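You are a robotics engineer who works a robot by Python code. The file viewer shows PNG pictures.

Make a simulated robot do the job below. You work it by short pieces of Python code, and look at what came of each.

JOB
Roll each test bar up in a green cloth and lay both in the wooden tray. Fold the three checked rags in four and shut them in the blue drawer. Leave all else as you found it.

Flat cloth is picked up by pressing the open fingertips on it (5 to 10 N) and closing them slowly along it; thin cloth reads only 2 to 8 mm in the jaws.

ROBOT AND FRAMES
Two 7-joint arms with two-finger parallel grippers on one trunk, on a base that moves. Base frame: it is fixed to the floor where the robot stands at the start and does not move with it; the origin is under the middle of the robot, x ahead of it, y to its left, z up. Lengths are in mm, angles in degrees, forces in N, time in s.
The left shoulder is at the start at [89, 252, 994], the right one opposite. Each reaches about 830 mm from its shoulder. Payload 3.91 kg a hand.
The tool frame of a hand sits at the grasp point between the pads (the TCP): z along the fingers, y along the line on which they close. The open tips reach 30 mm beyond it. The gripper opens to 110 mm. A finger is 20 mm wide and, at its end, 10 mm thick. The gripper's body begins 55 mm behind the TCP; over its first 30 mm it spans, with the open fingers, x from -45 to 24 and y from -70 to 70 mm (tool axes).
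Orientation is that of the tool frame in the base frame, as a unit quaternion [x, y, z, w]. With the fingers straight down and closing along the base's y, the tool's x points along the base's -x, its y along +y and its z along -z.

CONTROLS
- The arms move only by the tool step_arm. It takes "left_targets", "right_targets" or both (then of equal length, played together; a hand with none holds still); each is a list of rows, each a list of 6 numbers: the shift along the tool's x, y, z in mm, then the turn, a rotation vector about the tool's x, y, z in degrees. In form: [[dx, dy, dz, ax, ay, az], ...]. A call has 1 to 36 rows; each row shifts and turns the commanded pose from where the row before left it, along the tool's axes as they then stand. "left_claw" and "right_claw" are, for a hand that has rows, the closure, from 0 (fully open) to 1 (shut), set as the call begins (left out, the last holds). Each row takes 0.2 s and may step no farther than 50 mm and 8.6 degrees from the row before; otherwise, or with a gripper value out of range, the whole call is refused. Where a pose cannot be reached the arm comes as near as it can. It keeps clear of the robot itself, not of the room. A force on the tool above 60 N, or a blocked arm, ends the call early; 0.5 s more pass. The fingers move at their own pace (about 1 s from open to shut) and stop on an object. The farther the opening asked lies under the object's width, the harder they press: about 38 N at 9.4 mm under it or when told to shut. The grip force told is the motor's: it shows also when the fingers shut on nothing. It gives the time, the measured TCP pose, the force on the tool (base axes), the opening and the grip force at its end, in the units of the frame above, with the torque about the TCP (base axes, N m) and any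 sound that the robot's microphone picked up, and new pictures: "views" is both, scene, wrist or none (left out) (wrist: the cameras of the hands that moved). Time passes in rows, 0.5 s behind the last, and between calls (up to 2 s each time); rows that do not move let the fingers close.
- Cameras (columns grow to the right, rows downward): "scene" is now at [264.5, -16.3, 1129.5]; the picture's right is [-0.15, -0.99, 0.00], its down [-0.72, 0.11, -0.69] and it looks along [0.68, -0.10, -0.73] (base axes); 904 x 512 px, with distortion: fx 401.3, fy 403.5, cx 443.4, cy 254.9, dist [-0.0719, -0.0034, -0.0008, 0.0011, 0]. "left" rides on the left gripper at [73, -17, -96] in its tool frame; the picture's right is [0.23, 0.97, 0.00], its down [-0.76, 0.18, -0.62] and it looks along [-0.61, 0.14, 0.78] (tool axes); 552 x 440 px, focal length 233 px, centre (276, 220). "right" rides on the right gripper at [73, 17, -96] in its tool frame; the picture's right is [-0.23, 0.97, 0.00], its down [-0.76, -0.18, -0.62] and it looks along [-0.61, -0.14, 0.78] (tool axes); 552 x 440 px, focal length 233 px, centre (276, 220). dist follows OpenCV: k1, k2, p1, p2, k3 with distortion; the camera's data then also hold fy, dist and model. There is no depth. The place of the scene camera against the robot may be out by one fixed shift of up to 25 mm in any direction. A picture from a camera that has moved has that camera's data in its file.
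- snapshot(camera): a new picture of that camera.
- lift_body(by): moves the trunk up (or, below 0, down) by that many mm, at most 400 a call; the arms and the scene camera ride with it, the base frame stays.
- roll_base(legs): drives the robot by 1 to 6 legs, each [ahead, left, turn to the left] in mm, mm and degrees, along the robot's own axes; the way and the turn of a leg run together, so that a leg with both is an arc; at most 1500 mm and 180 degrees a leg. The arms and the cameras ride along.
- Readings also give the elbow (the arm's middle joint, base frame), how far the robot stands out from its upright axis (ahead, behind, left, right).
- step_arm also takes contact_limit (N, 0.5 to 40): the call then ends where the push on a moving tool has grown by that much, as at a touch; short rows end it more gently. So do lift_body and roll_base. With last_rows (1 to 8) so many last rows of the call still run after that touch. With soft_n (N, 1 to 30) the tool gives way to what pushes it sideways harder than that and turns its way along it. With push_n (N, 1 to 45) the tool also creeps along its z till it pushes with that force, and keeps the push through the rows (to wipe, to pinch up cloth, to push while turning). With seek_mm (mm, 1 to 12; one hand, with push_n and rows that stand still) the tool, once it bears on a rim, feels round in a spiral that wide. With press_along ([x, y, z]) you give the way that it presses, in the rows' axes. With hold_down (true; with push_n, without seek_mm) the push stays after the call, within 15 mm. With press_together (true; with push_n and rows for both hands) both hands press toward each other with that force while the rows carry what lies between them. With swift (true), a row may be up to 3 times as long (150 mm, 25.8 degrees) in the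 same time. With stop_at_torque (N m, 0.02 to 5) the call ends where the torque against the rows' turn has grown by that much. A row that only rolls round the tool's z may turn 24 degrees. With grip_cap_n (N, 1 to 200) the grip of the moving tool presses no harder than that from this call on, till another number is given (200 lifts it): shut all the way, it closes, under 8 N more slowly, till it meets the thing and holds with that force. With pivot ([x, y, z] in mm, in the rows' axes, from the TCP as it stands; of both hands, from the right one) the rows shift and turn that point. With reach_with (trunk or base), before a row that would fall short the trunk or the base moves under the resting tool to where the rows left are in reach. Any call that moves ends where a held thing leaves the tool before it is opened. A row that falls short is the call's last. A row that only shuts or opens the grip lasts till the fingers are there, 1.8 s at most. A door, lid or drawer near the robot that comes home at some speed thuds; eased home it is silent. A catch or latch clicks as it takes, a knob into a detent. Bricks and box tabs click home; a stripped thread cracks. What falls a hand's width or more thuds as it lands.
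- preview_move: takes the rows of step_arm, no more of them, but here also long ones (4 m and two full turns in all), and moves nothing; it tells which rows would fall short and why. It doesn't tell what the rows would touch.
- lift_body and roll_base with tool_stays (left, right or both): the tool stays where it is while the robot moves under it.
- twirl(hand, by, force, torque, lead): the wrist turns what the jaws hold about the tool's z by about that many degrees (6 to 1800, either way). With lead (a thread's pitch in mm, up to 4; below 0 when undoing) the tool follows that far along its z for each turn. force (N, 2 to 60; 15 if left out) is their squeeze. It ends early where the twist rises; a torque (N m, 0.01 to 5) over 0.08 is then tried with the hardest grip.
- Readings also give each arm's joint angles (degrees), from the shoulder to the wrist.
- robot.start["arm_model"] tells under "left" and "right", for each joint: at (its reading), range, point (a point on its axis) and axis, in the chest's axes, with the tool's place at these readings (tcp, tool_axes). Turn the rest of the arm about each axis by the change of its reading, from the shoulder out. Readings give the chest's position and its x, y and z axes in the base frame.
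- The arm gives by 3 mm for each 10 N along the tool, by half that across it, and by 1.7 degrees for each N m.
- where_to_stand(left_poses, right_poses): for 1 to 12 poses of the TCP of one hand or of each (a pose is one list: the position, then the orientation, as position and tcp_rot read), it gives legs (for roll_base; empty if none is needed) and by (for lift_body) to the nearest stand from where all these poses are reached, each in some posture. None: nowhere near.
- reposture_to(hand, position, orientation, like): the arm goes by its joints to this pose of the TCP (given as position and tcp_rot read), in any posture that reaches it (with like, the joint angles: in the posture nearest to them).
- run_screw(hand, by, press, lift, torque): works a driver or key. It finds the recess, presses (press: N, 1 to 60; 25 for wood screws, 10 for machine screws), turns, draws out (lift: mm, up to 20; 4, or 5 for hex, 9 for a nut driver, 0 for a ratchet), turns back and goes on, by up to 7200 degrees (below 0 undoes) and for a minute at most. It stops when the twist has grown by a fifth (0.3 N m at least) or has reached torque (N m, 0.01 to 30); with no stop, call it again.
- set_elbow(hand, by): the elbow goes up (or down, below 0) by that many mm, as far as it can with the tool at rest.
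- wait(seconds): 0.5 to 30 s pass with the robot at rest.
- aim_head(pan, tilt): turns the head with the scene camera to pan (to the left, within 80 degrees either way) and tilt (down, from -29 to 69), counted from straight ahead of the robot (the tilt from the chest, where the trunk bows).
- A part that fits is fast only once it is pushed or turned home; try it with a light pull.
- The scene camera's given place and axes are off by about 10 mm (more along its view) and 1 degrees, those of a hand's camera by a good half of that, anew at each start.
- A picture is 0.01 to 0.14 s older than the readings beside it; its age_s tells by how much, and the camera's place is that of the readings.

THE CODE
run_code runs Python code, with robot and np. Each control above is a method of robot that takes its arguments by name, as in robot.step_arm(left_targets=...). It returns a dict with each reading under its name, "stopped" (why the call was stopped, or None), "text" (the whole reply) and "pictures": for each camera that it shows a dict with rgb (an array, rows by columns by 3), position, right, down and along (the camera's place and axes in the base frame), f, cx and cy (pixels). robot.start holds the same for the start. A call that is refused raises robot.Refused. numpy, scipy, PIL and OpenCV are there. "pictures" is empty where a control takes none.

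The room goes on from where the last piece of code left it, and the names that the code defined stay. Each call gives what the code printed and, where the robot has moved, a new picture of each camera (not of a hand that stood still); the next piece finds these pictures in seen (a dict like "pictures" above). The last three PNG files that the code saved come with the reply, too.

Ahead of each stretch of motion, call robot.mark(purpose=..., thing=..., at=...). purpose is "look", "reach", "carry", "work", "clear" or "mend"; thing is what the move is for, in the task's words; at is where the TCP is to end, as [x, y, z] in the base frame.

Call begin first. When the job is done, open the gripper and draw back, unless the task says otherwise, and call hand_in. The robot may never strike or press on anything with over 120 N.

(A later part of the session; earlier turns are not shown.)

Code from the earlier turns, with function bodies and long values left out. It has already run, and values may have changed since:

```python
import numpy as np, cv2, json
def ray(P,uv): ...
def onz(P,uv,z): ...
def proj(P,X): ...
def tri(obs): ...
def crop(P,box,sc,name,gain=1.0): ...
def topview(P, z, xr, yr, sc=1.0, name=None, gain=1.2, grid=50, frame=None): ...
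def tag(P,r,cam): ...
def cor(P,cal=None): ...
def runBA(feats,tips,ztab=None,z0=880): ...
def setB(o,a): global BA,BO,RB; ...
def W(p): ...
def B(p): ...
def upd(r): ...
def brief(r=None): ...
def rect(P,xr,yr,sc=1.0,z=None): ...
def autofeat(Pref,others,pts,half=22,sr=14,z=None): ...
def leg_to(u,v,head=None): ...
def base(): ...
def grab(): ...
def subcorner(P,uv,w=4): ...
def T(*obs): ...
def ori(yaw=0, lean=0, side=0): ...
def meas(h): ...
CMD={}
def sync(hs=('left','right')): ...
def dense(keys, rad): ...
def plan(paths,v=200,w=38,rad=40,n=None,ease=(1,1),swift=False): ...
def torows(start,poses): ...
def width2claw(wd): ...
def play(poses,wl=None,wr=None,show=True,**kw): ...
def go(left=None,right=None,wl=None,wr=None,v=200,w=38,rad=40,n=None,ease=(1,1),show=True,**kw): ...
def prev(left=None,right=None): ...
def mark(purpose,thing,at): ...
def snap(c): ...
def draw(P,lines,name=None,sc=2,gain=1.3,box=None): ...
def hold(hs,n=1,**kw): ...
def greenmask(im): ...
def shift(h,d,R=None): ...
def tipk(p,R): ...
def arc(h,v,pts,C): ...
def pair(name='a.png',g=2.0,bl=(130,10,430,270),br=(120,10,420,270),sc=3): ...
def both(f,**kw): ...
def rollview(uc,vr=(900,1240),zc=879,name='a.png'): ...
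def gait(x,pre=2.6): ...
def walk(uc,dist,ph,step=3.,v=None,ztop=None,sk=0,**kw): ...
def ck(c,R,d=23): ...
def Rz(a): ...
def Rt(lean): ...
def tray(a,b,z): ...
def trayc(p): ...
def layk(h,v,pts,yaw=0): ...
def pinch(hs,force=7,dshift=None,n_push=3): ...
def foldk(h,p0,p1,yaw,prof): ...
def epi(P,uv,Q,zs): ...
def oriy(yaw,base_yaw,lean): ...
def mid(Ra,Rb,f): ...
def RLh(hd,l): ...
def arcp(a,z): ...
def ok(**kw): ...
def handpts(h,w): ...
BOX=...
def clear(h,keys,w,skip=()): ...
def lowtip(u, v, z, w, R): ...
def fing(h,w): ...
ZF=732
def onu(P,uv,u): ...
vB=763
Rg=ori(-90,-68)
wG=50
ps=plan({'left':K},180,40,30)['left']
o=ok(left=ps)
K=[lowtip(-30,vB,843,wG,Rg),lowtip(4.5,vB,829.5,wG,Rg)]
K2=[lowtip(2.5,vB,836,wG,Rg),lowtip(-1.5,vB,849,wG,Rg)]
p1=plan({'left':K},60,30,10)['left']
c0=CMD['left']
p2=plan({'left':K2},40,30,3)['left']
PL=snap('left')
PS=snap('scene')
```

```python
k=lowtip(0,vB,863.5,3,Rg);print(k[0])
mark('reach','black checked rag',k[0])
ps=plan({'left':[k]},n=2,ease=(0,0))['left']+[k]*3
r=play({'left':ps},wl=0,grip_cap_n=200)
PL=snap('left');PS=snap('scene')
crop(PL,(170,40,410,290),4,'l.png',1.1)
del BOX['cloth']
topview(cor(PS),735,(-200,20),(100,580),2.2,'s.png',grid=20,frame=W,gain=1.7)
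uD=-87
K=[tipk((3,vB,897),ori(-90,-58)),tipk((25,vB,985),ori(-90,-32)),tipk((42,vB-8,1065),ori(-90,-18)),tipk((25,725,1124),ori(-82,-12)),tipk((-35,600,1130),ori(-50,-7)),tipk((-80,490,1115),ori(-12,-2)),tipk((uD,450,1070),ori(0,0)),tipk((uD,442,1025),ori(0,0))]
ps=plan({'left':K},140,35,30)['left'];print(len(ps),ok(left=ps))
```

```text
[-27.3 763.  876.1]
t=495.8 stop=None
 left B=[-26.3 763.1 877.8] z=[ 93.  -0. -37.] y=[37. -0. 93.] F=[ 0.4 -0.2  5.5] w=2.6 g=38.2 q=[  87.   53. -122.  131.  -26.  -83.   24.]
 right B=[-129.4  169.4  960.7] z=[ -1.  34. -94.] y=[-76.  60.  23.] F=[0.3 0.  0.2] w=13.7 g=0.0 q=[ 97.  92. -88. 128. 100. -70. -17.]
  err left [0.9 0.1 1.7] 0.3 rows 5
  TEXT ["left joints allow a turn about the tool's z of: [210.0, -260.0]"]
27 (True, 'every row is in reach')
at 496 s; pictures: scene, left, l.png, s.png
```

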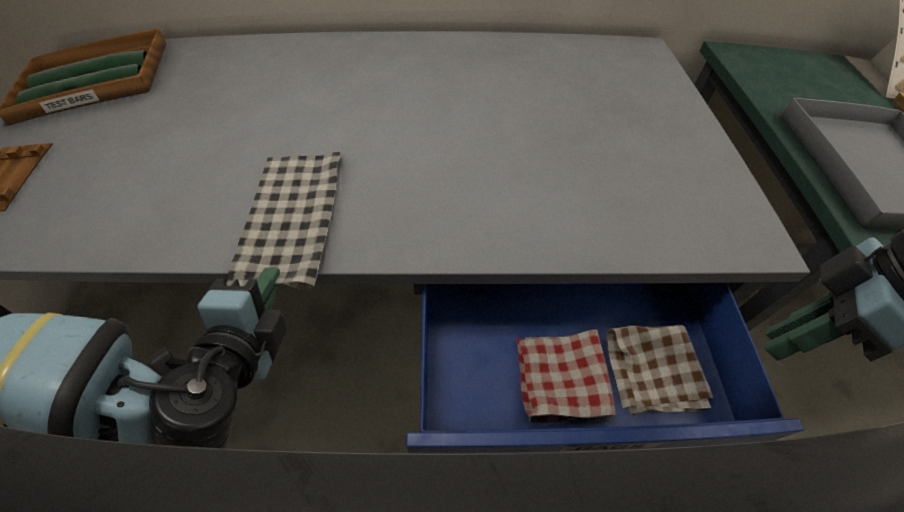

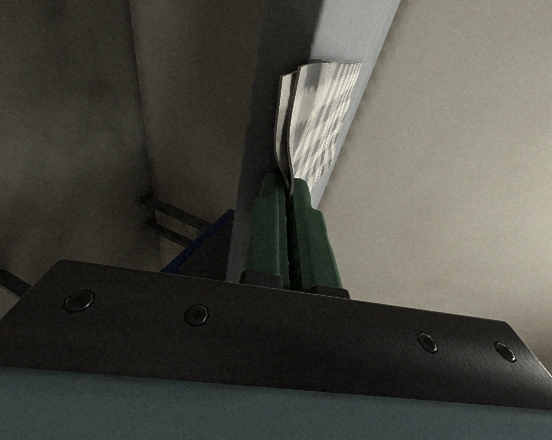

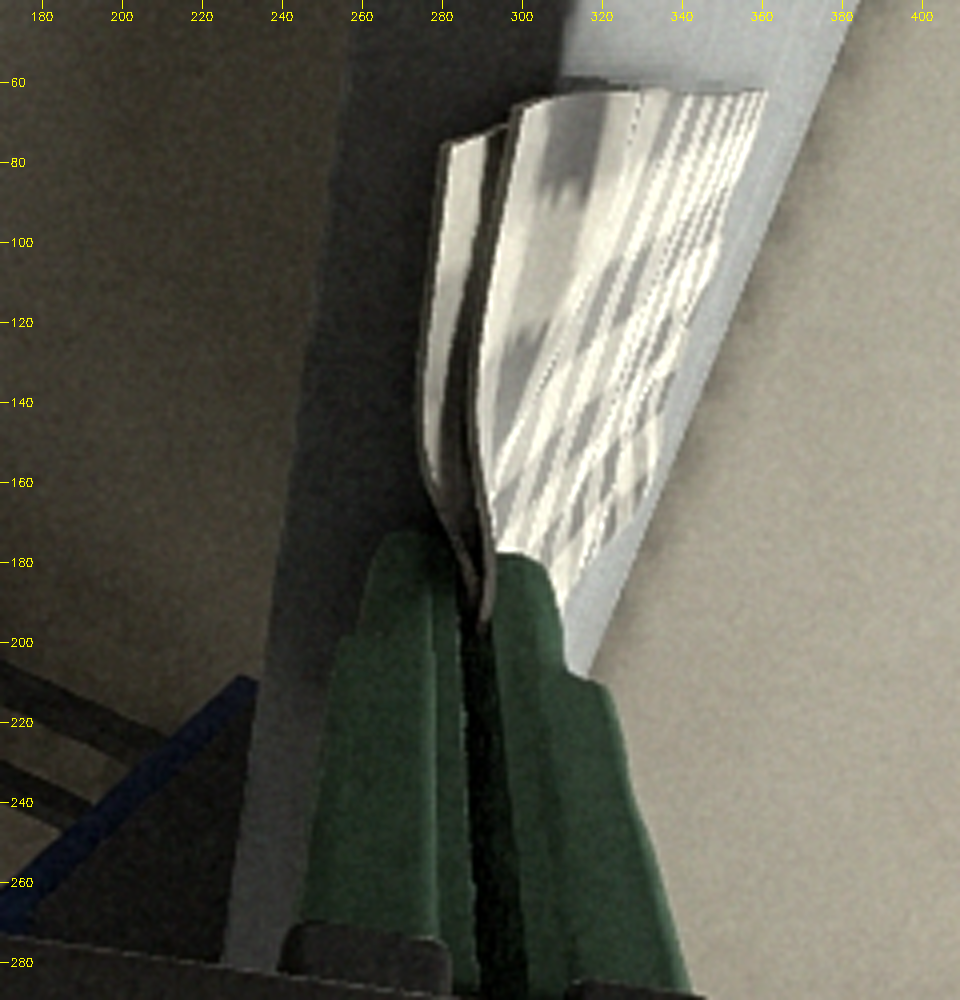

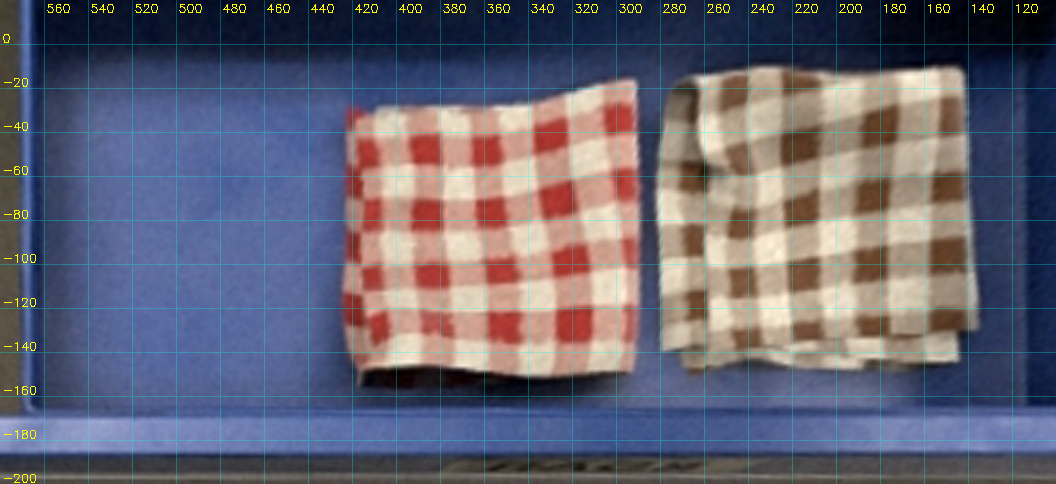

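```python
mark('carry','black checked rag',K[-1][0])
r=play({'left':ps})
PL=snap('left');PS=snap('scene');PR=snap('right')
crop(PS,(420,150,740,450),3.3,'s.png',1.4)
crop(PL,(100,0,450,300),3,'l.png',1.4)
crop(PR,(200,60,500,300),3.5,'r.png',1.4)
```

```text
t=501.6 stop=None
 left B=[ -87.7  441.3 1053. ] z=[  -0.    0. -100.] y=[  1. 100.   0.] F=[-0.6  0.2 -0.3] w=2.6 g=38.2 q=[ 132.   -2. -104.   96.  112.  -74.   92.]
 right B=[-129.2  169.5  961. ] z=[ -1.  34. -94.] y=[-76.  61.  22.] F=[0.3 0.1 0. ] w=13.7 g=0.1 q=[ 97.  91. -89. 128. 100. -70. -17.]
  err left [-0.7 -0.7 -2. ] 0.5 rows 27
  TEXT ["left joints allow a turn about the tool's z of: [270.0, -90.0]"]
at 502 s; pictures: scene, left, s.png, l.png, r.png
```

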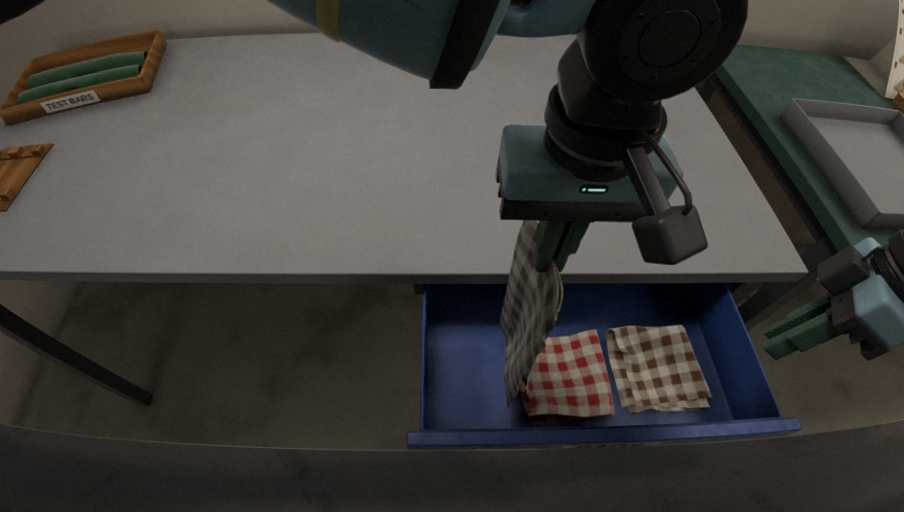

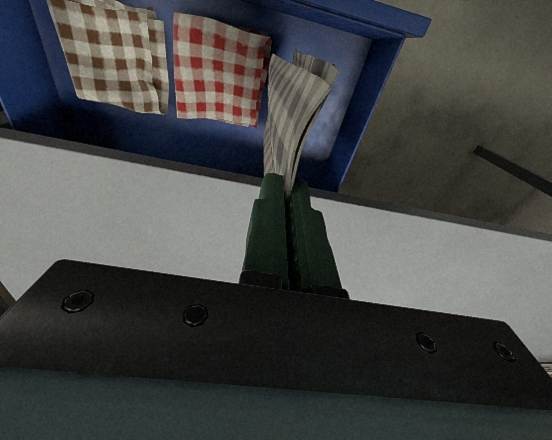

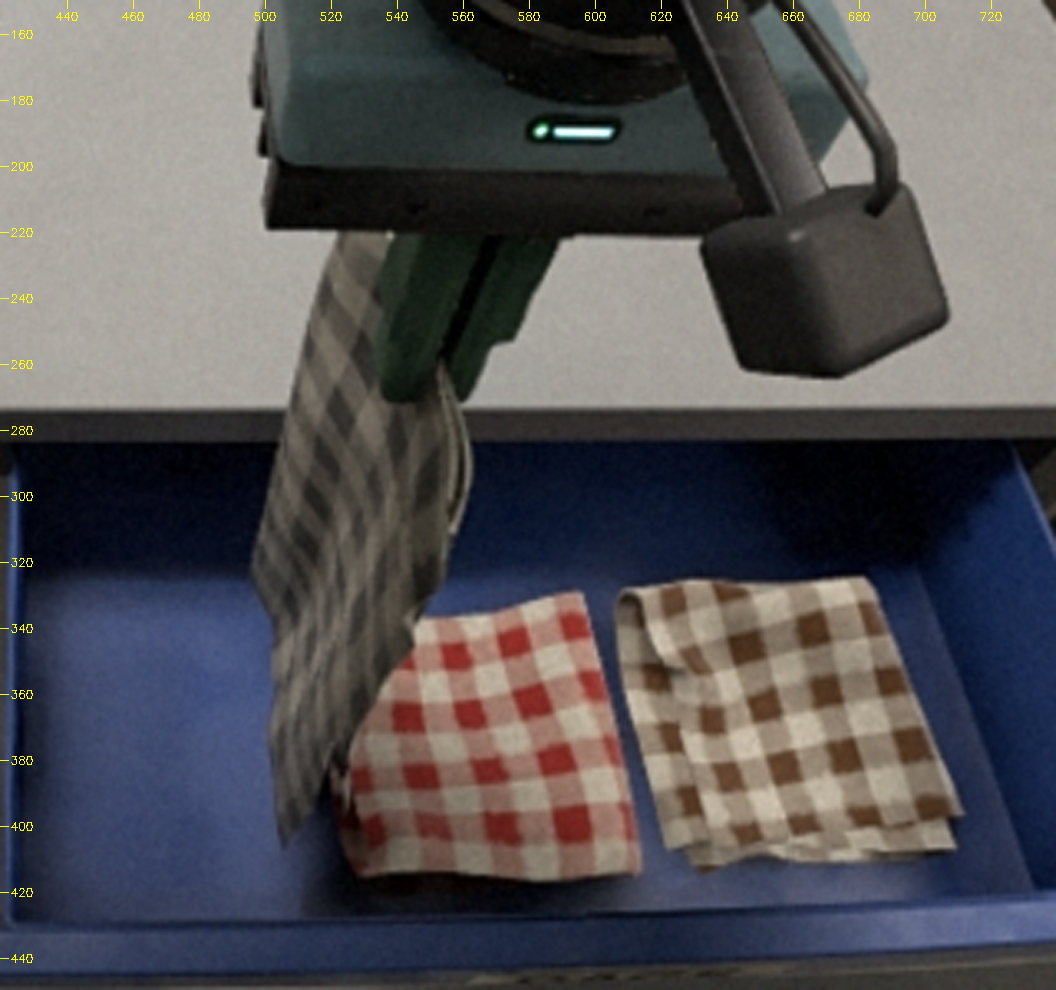

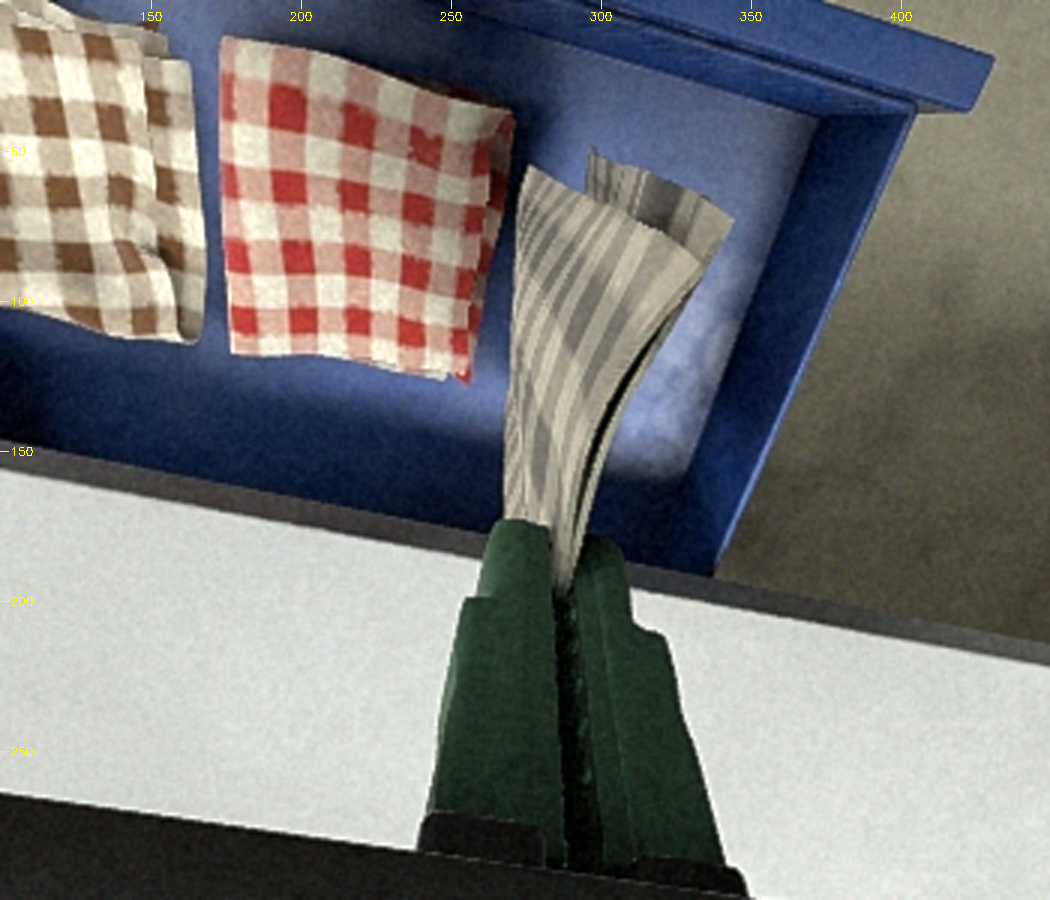

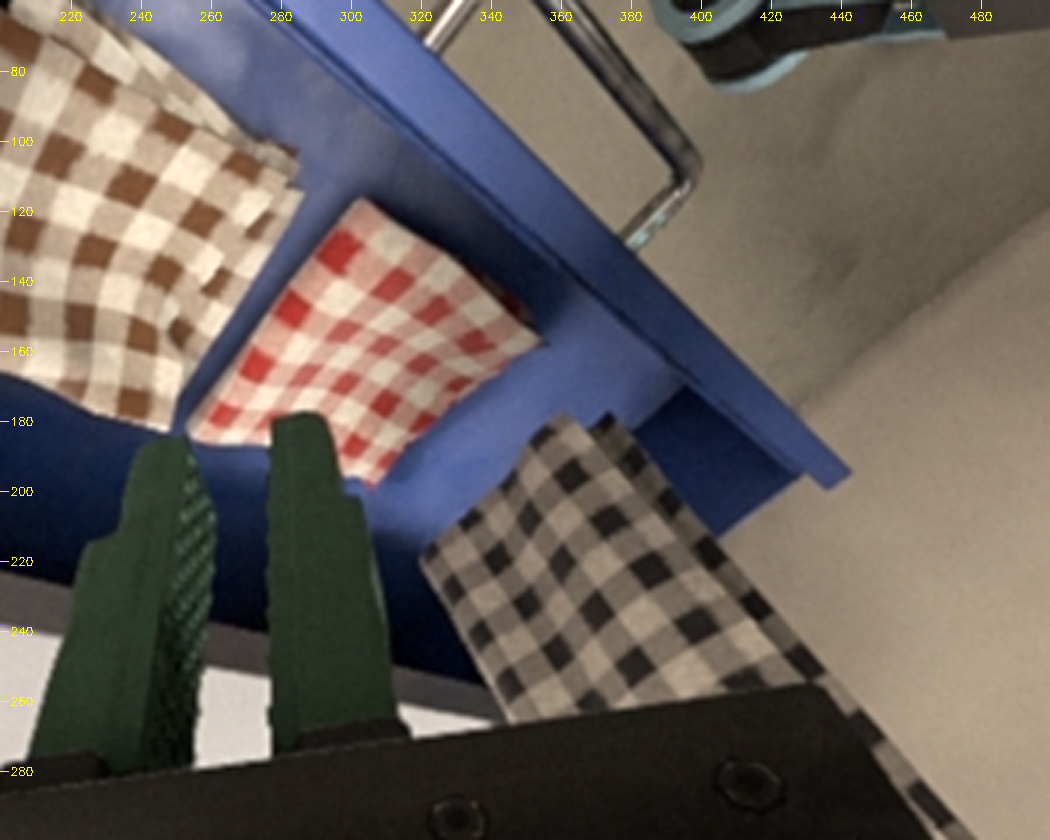

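```python
print('low near',T((PS,(526,401)),(PL,(275,55)),(PR,(360,177))))
print('top near',T((PS,(505,406)),(PL,(297,49)),(PR,(374,177))))
print('crease',T((PS,(496,325)),(PR,(319,219))))
print([np.round(B(onz(cor(PL),uv,z))) for uv,z in(((405,34),824),((338,190),824),((372,39),728),((270,40),740),((256,127),732))])
K=[tipk((uD,v,ZF+h),ori(0)) for v,h in((441,256),(458,224),(510,183),(556,152))]
ps=plan({'left':K},110,35,25)['left'];print(len(ps),ok(left=ps),clear('left',K,3))
```

```text
low near (array([-136.8,  427.2,  778.1]), [array([-0.2, -2.1]), array([-0.6,  1.8]), array([ 2.1, -2.2])])
top near (array([-147.3,  454.5,  778.3]), [array([1.2, 1.1]), array([0.2, 3.7]), array([ 1.1, -0.9])])
crease (array([-17.2, 455.9, 763.4]), [array([ 0.3, -2.6]), array([ 1. , -1.7])])
[array([-189.,  558.,  824.]), array([  7., 561., 824.]), array([-184.,  557.,  728.]), array([-152.,  418.,  740.]), array([-32., 418., 732.])]
11 (True, 'every row is in reach') {'front': 99, 'bench': 85, 'wl': 59, 'wr': 355, 'bar': 205}
at 503 s; pictures: scene
```

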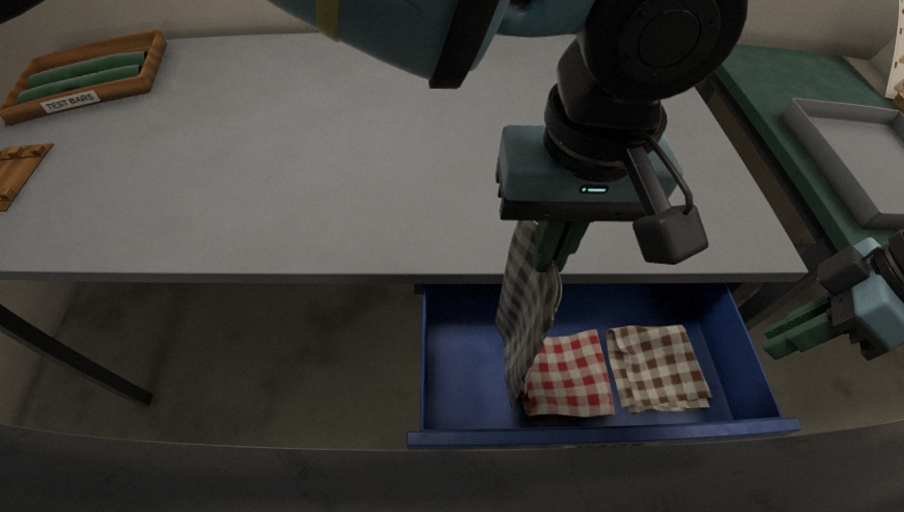

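```python
K0=[tipk((uD-2,419,ZF+270),ori(0))]
K=[tipk((uD-2,v,ZF+h),ori(0)) for v,h in((422,254),(447,221),(505,182),(560,152))]
p1=plan({'left':K0},n=4)['left'];c0=CMD['left'];CMD['left']=K0[-1]
p2=plan({'left':K},105,35,25)['left'];CMD['left']=c0
o=ok(left=p1+p2);print(o)
if o[0]:
    mark('work','black checked rag',K[-1][0])
    r=play({'left':p1+p2})
    PL=snap('left');PS=snap('scene');PR=snap('right')
    crop(PS,(380,250,640,450),4,'s.png',1.6)
    crop(PL,(40,0,400,300),3,'l.png',1.4)
    crop(PR,(240,90,460,290),4.5,'r.png',1.4)
```

```text
(True, 'every row is in reach')
t=506.6 stop=None
 left B=[-90.2 560.9 912.5] z=[  -0.    0. -100.] y=[ -0. 100.   0.] F=[-0.6  0.1 -0.1] w=2.6 g=38.3 q=[ 126.   11. -123.  114.   93.  -57.   98.]
 right B=[-129.2  169.6  960.6] z=[ -1.  34. -94.] y=[-76.  60.  23.] F=[0.1 0.  0. ] w=13.7 g=0.2 q=[ 97.  92. -89. 128. 100. -70. -17.]
  err left [-1.2  0.9 -1.5] 0.3 rows 15
  TEXT ["left joints allow a turn about the tool's z of: [270.0, -90.0]"]
at 507 s; pictures: scene, left, s.png, l.png, r.png
```

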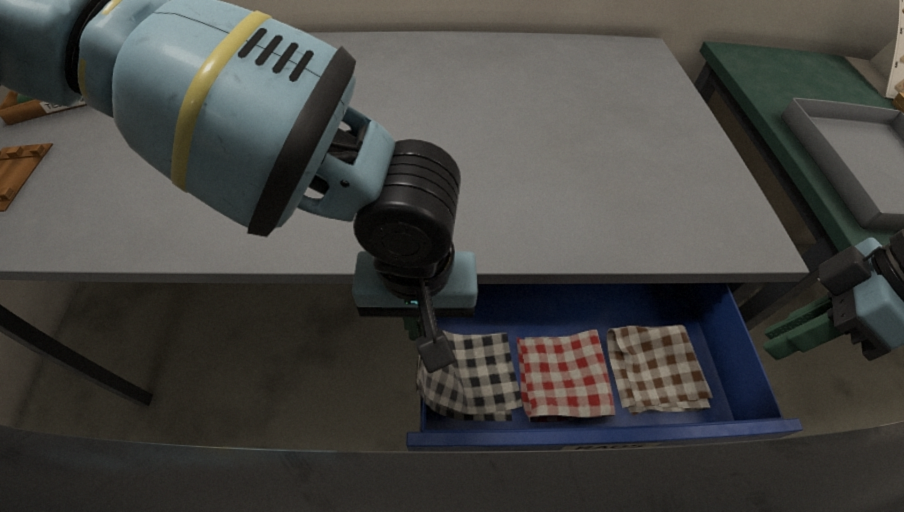

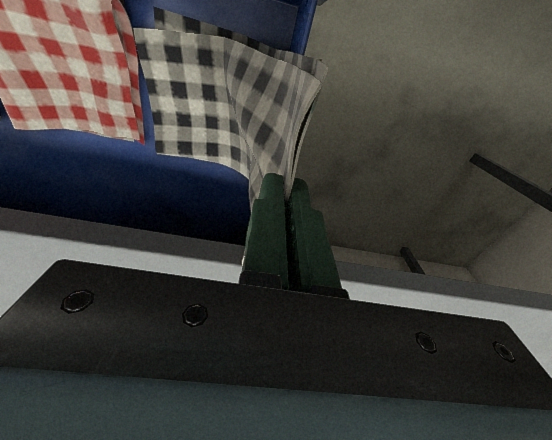

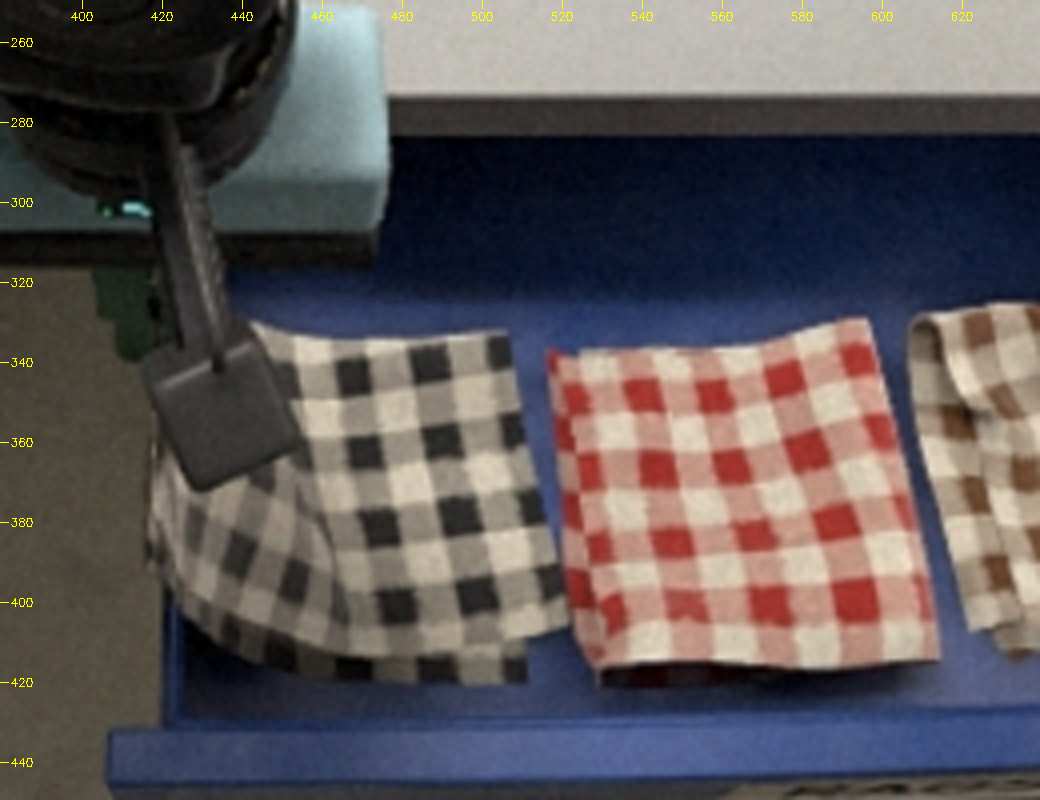

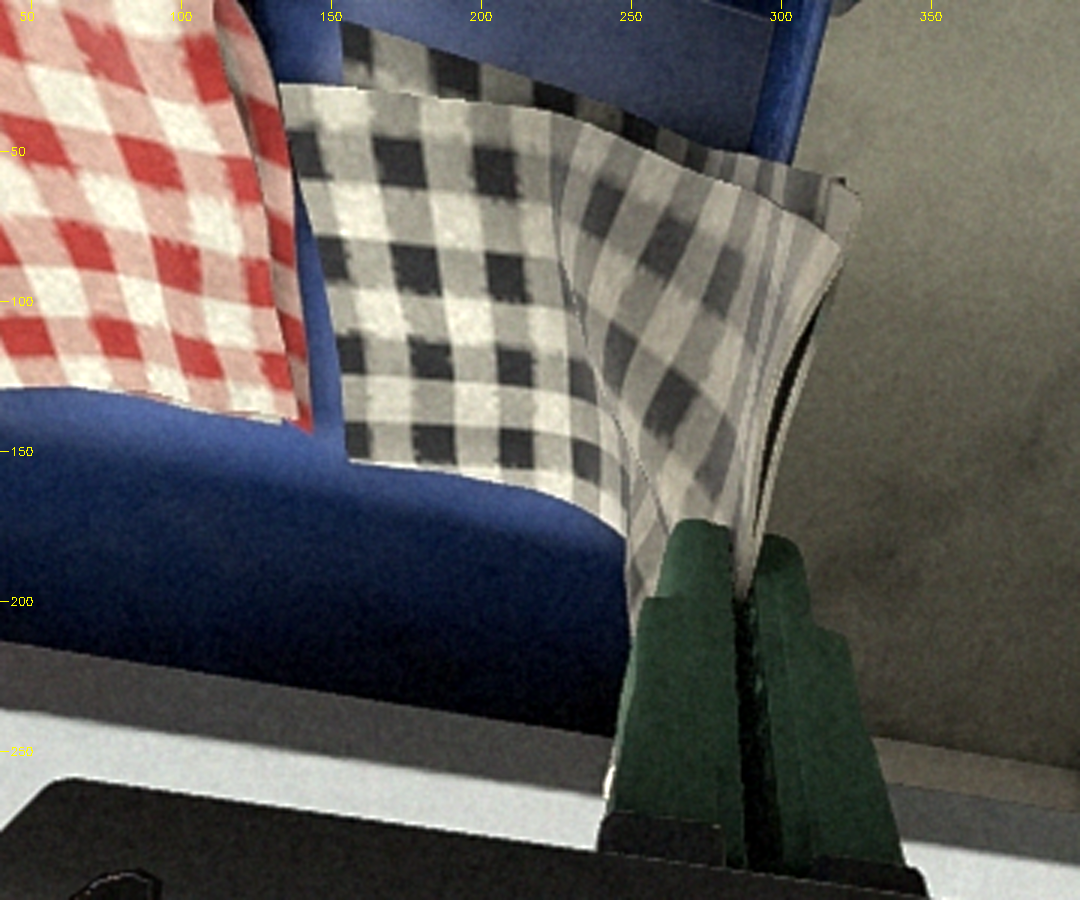

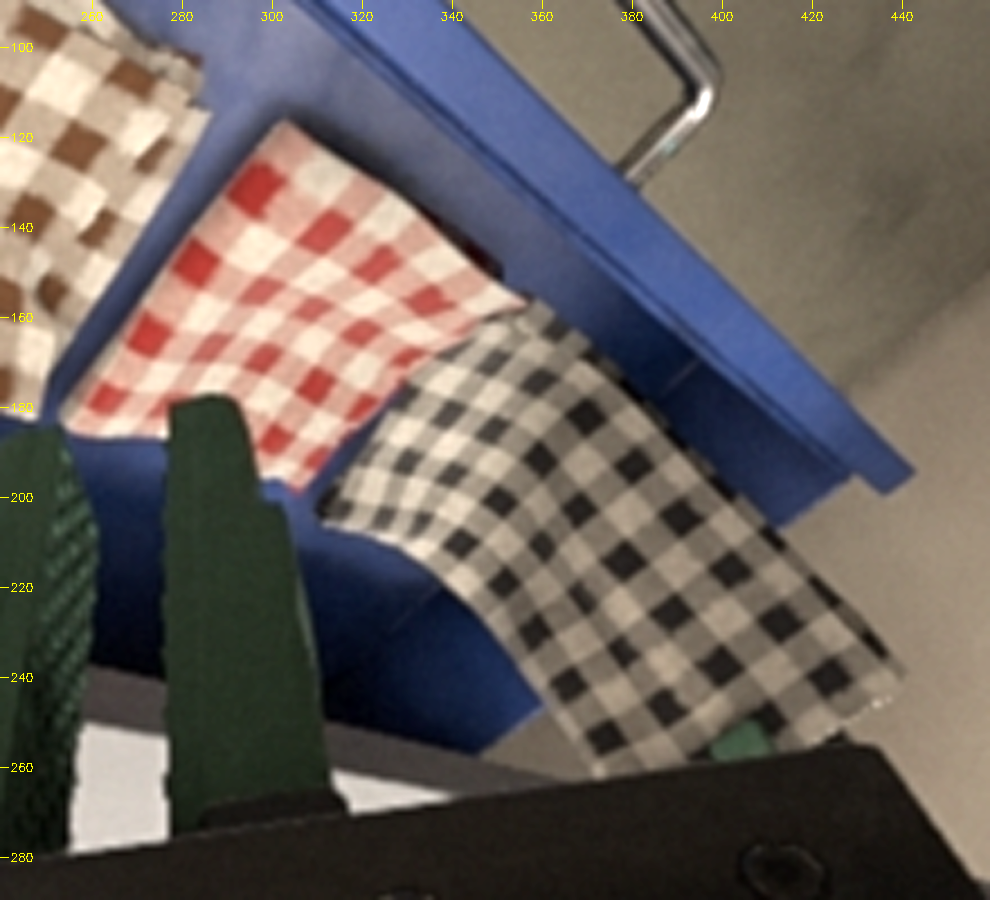

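```python
for n,a,b in [('up near',(522,406),(133,28)),('floor near',(511,420),(154,8)),('crease',(506,332),(156,153))]:
    print(n,T((PS,a),(PL,b)),np.round(B(onz(cor(PL),b,730))))
print('held near',T((PS,(417,390)),(PL,(327,64))))
E=429
K=[tipk((-89,530,ZF+128),ori(0,2,-4)),tipk((-89,E+66,ZF+92),ori(0,5,-9)),tipk((-88,E+38,ZF+55),ori(0,8,-14)),tipk((-88,E+17,ZF+19),ori(0,10,-17))]
ps=plan({'left':K},85,25,25)['left'];o=ok(left=ps);print(len(ps),o,clear('left',K,14))
Rf=K[-1][1]
Kout=[tipk((-88,E-2,ZF+27),Rf),tipk((-88,E-13,ZF+50),ori(0,10,-12)),tipk((-86,E-8,ZF+140),ori(0,5,-3))]
print(ok(left=K+Kout))
```

```text
up near (array([-138.3,  427.9,  752.2]), [array([ 0.3, -0.5]), array([ 0.6, -0.8])]) [-136.  417.  730.]
floor near (array([-155. ,  443.3,  745.2]), [array([ 0.6, -0.7]), array([ 1.2, -1. ])]) [-154.  436.  730.]
crease (array([-36.2, 442.9, 766.1]), [array([0.3, 1.3]), array([0.3, 1.9])]) [-20. 428. 730.]
held near (array([-153.4,  566.9,  875.7]), [array([0.9, 0.6]), array([1.8, 2.2])])
13 (True, 'every row is in reach') {'front': 35, 'bench': 27, 'wl': 33, 'wr': 230, 'bar': 104}
(False, "left hand would fall short: row 5 (row 5: the arm would meet the robot's body; short by 8.0 mm and 0.0 degrees; another posture of the arm reaches the")
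at 507 s; pictures: scene
```

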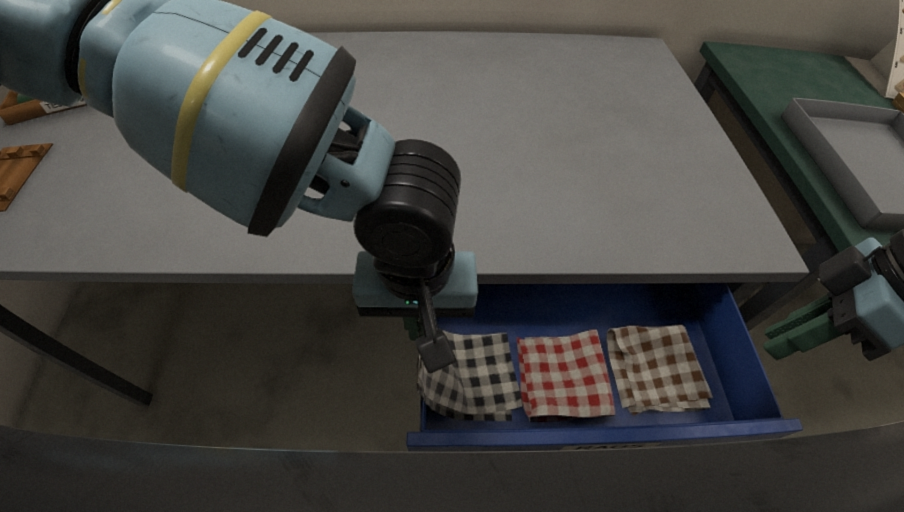

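```python
E=428
K=[tipk((-89,530,ZF+128),ori(0,2,-4)),tipk((-89,E+66,ZF+92),ori(0,5,-9)),tipk((-88,E+38,ZF+55),ori(0,8,-13)),tipk((-88,E+17,ZF+19),ori(0,10,-16))]
Kout=[tipk((-88,E+1,ZF+29),ori(0,10,-12)),tipk((-88,E-10,ZF+52),ori(0,9,-7)),tipk((-86,E-4,ZF+140),ori(0,5,0))]
ps=plan({'left':K},85,25,25)['left'];c0=CMD['left'];CMD['left']=K[-1]
po=plan({'left':Kout},120,30,20,ease=(1,0))['left'];CMD['left']=c0
o=ok(left=ps+po);print(o)
if o[0]:
    mark('work','black checked rag',K[-1][0])
    r=play({'left':ps})
    PL=snap('left');PS=snap('scene');PR=snap('right')
    crop(PS,(380,250,640,450),4,'s.png',1.6)
    crop(PL,(140,0,500,300),3,'l.png',1.5)
    crop(PR,(240,90,460,290),4.5,'r.png',1.5)
```

```text
(True, 'every row is in reach')
t=510.0 stop=None
 left B=[-85.3 437.6 776.9] z=[-17.  28. -95.] y=[ 5. 96. 27.] F=[-0.2  0.6 -0.4] w=2.6 g=38.0 q=[  92.  -18. -116.   60.   92.  -82.   79.]
 right B=[-129.6  169.5  960.2] z=[ -1.  34. -94.] y=[-76.  60.  23.] F=[ 0.2  0.1 -0.1] w=13.7 g=0.2 q=[ 97.  92. -89. 128. 100. -70. -17.]
  err left [-2.3  0.8 -2.5] 0.4 rows 13
  TEXT ["left joints allow a turn about the tool's z of: [250.0, -90.0]"]
at 510 s; pictures: scene, left, s.png, l.png, r.png
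```

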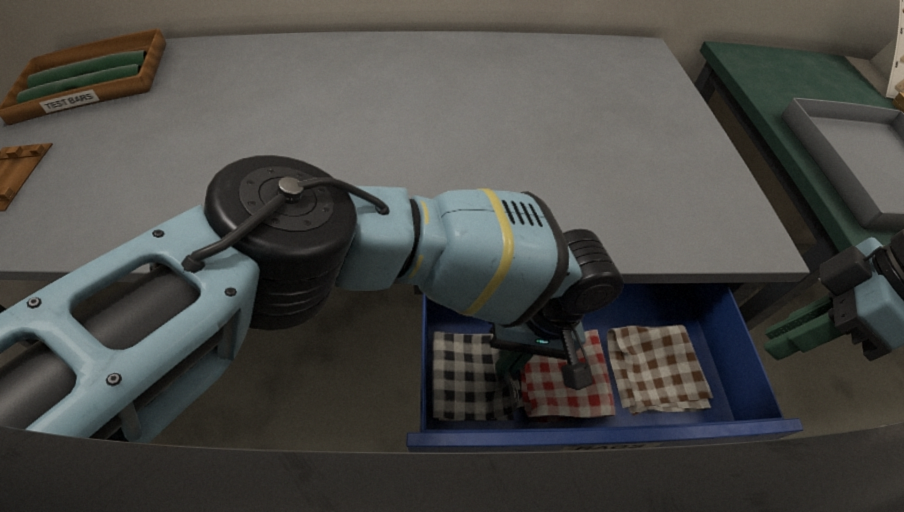

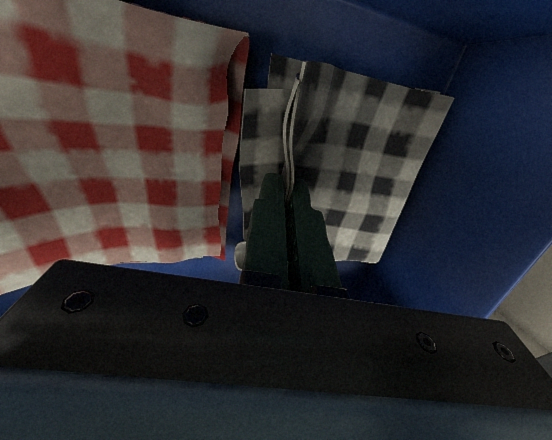

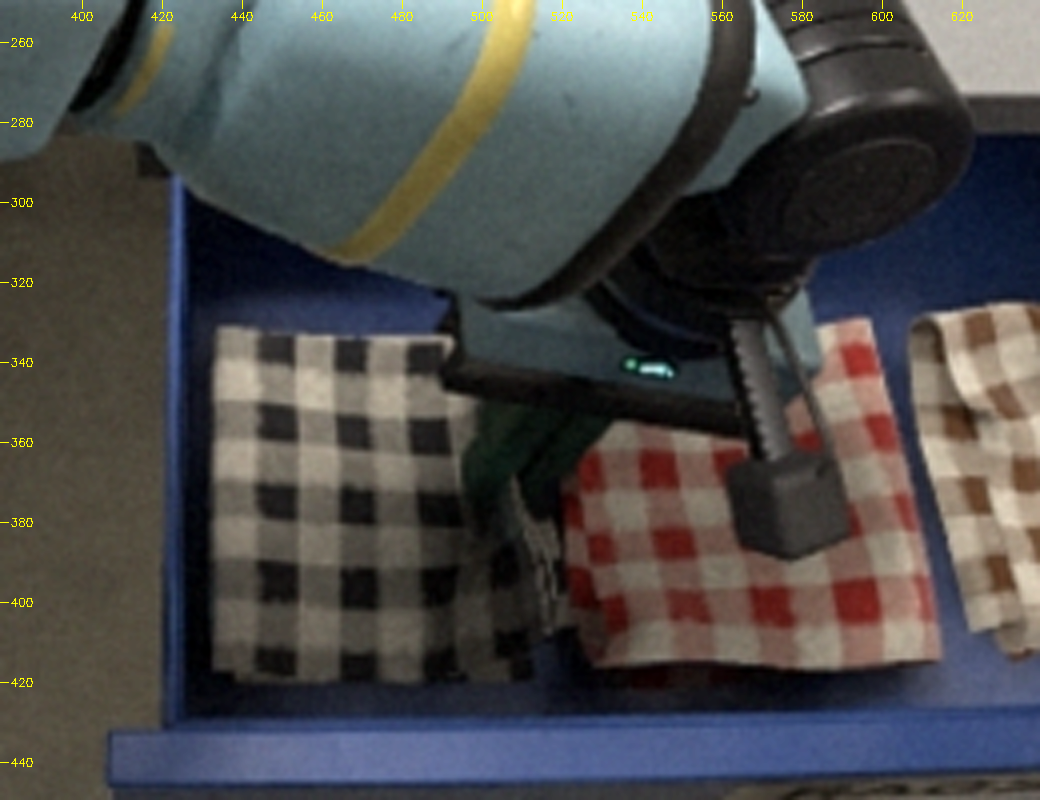

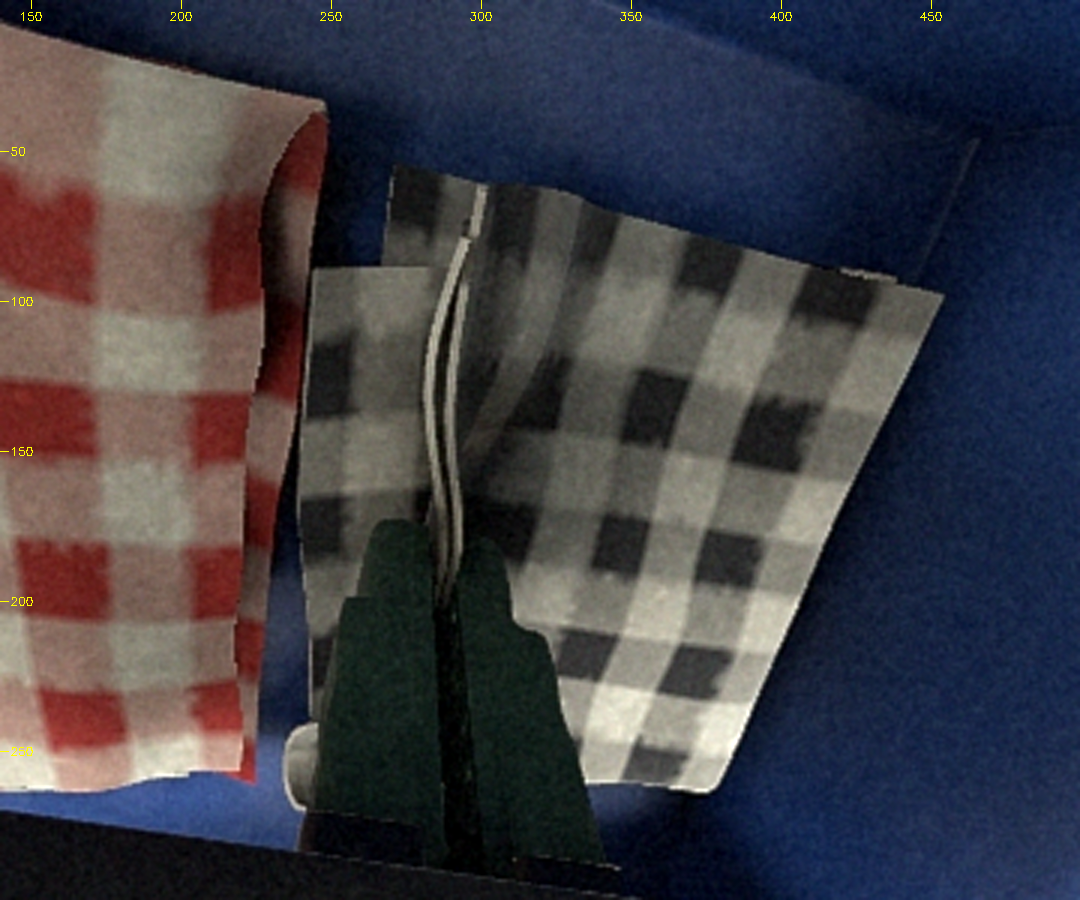

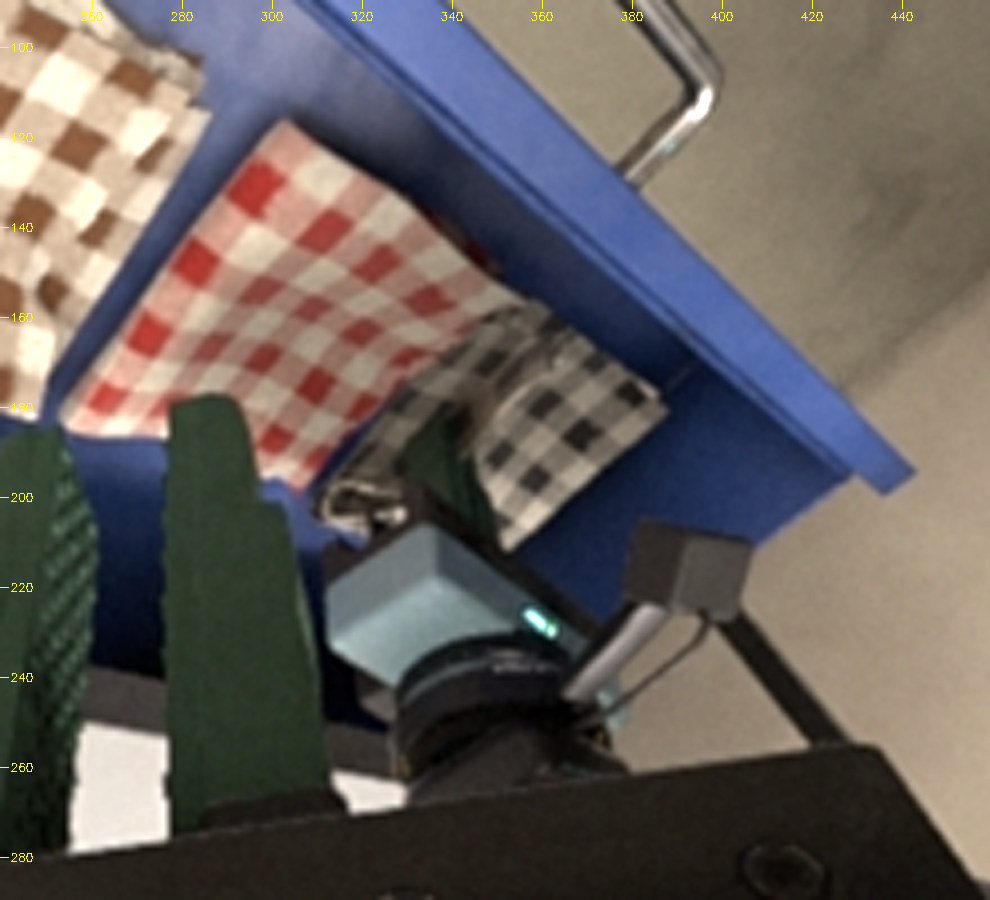

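```python
parkL=(np.array([-110,790,1010.]),ori(-15,0,10))
c0=CMD['left'];CMD['left']=Kout[-1]
p2=plan({'left':[(np.array([-88,480,975.]),ori(0,0,4)),parkL]},230,35,50,ease=(0,1))['left'];CMD['left']=c0
o=ok(left=po+p2);print(o)
if o[0]:
    mark('clear','black checked rag',parkL[0])
    hold(['left'],1,wl=16,show=False)
    play({'left':po},show=False)
    r=play({'left':p2},wl=100)
    PL=snap('left');PS=snap('scene');PR=snap('right')
    A=np.mean([snap('scene')['rgb'].astype(float) for _ in range(3)],0).astype(np.uint8)
    crop(A,(415,305,730,435),4.2,'s.png',1.7)
    crop(PR,(150,30,420,240),4,'r.png',1.4)
    topview(cor(PS),738,(-200,20),(100,580),2.4,'t.png',grid=20,frame=W,gain=1.7)
```

```text
(True, 'every row is in reach')
  TEXT ["left joints allow a turn about the tool's z of: [250.0, -90.0]"]
  TEXT ["left joints allow a turn about the tool's z of: [260.0, -80.0]"]
t=515.0 stop=None
 left B=[-110.1  790.2 1008.8] z=[ -1. -17. -98.] y=[ 26.  95. -17.] F=[-0.6 -0.1 -0.1] w=100.3 g=0.1 q=[ 119.   70. -100.  135.   96.  -78.   48.]
 right B=[-129.5  169.3  961. ] z=[ -1.  34. -94.] y=[-76.  61.  22.] F=[0.2 0.1 0.3] w=13.7 g=0.1 q=[ 97.  92. -89. 128. 100. -70. -17.]
  err left [-0.1  0.2 -1.2] 0.4 rows 10
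  TEXT ["left joints allow a turn about the tool's z of: [220.0, -120.0]"]
at 515 s; pictures: scene, left, s.png, r.png, t.png
```

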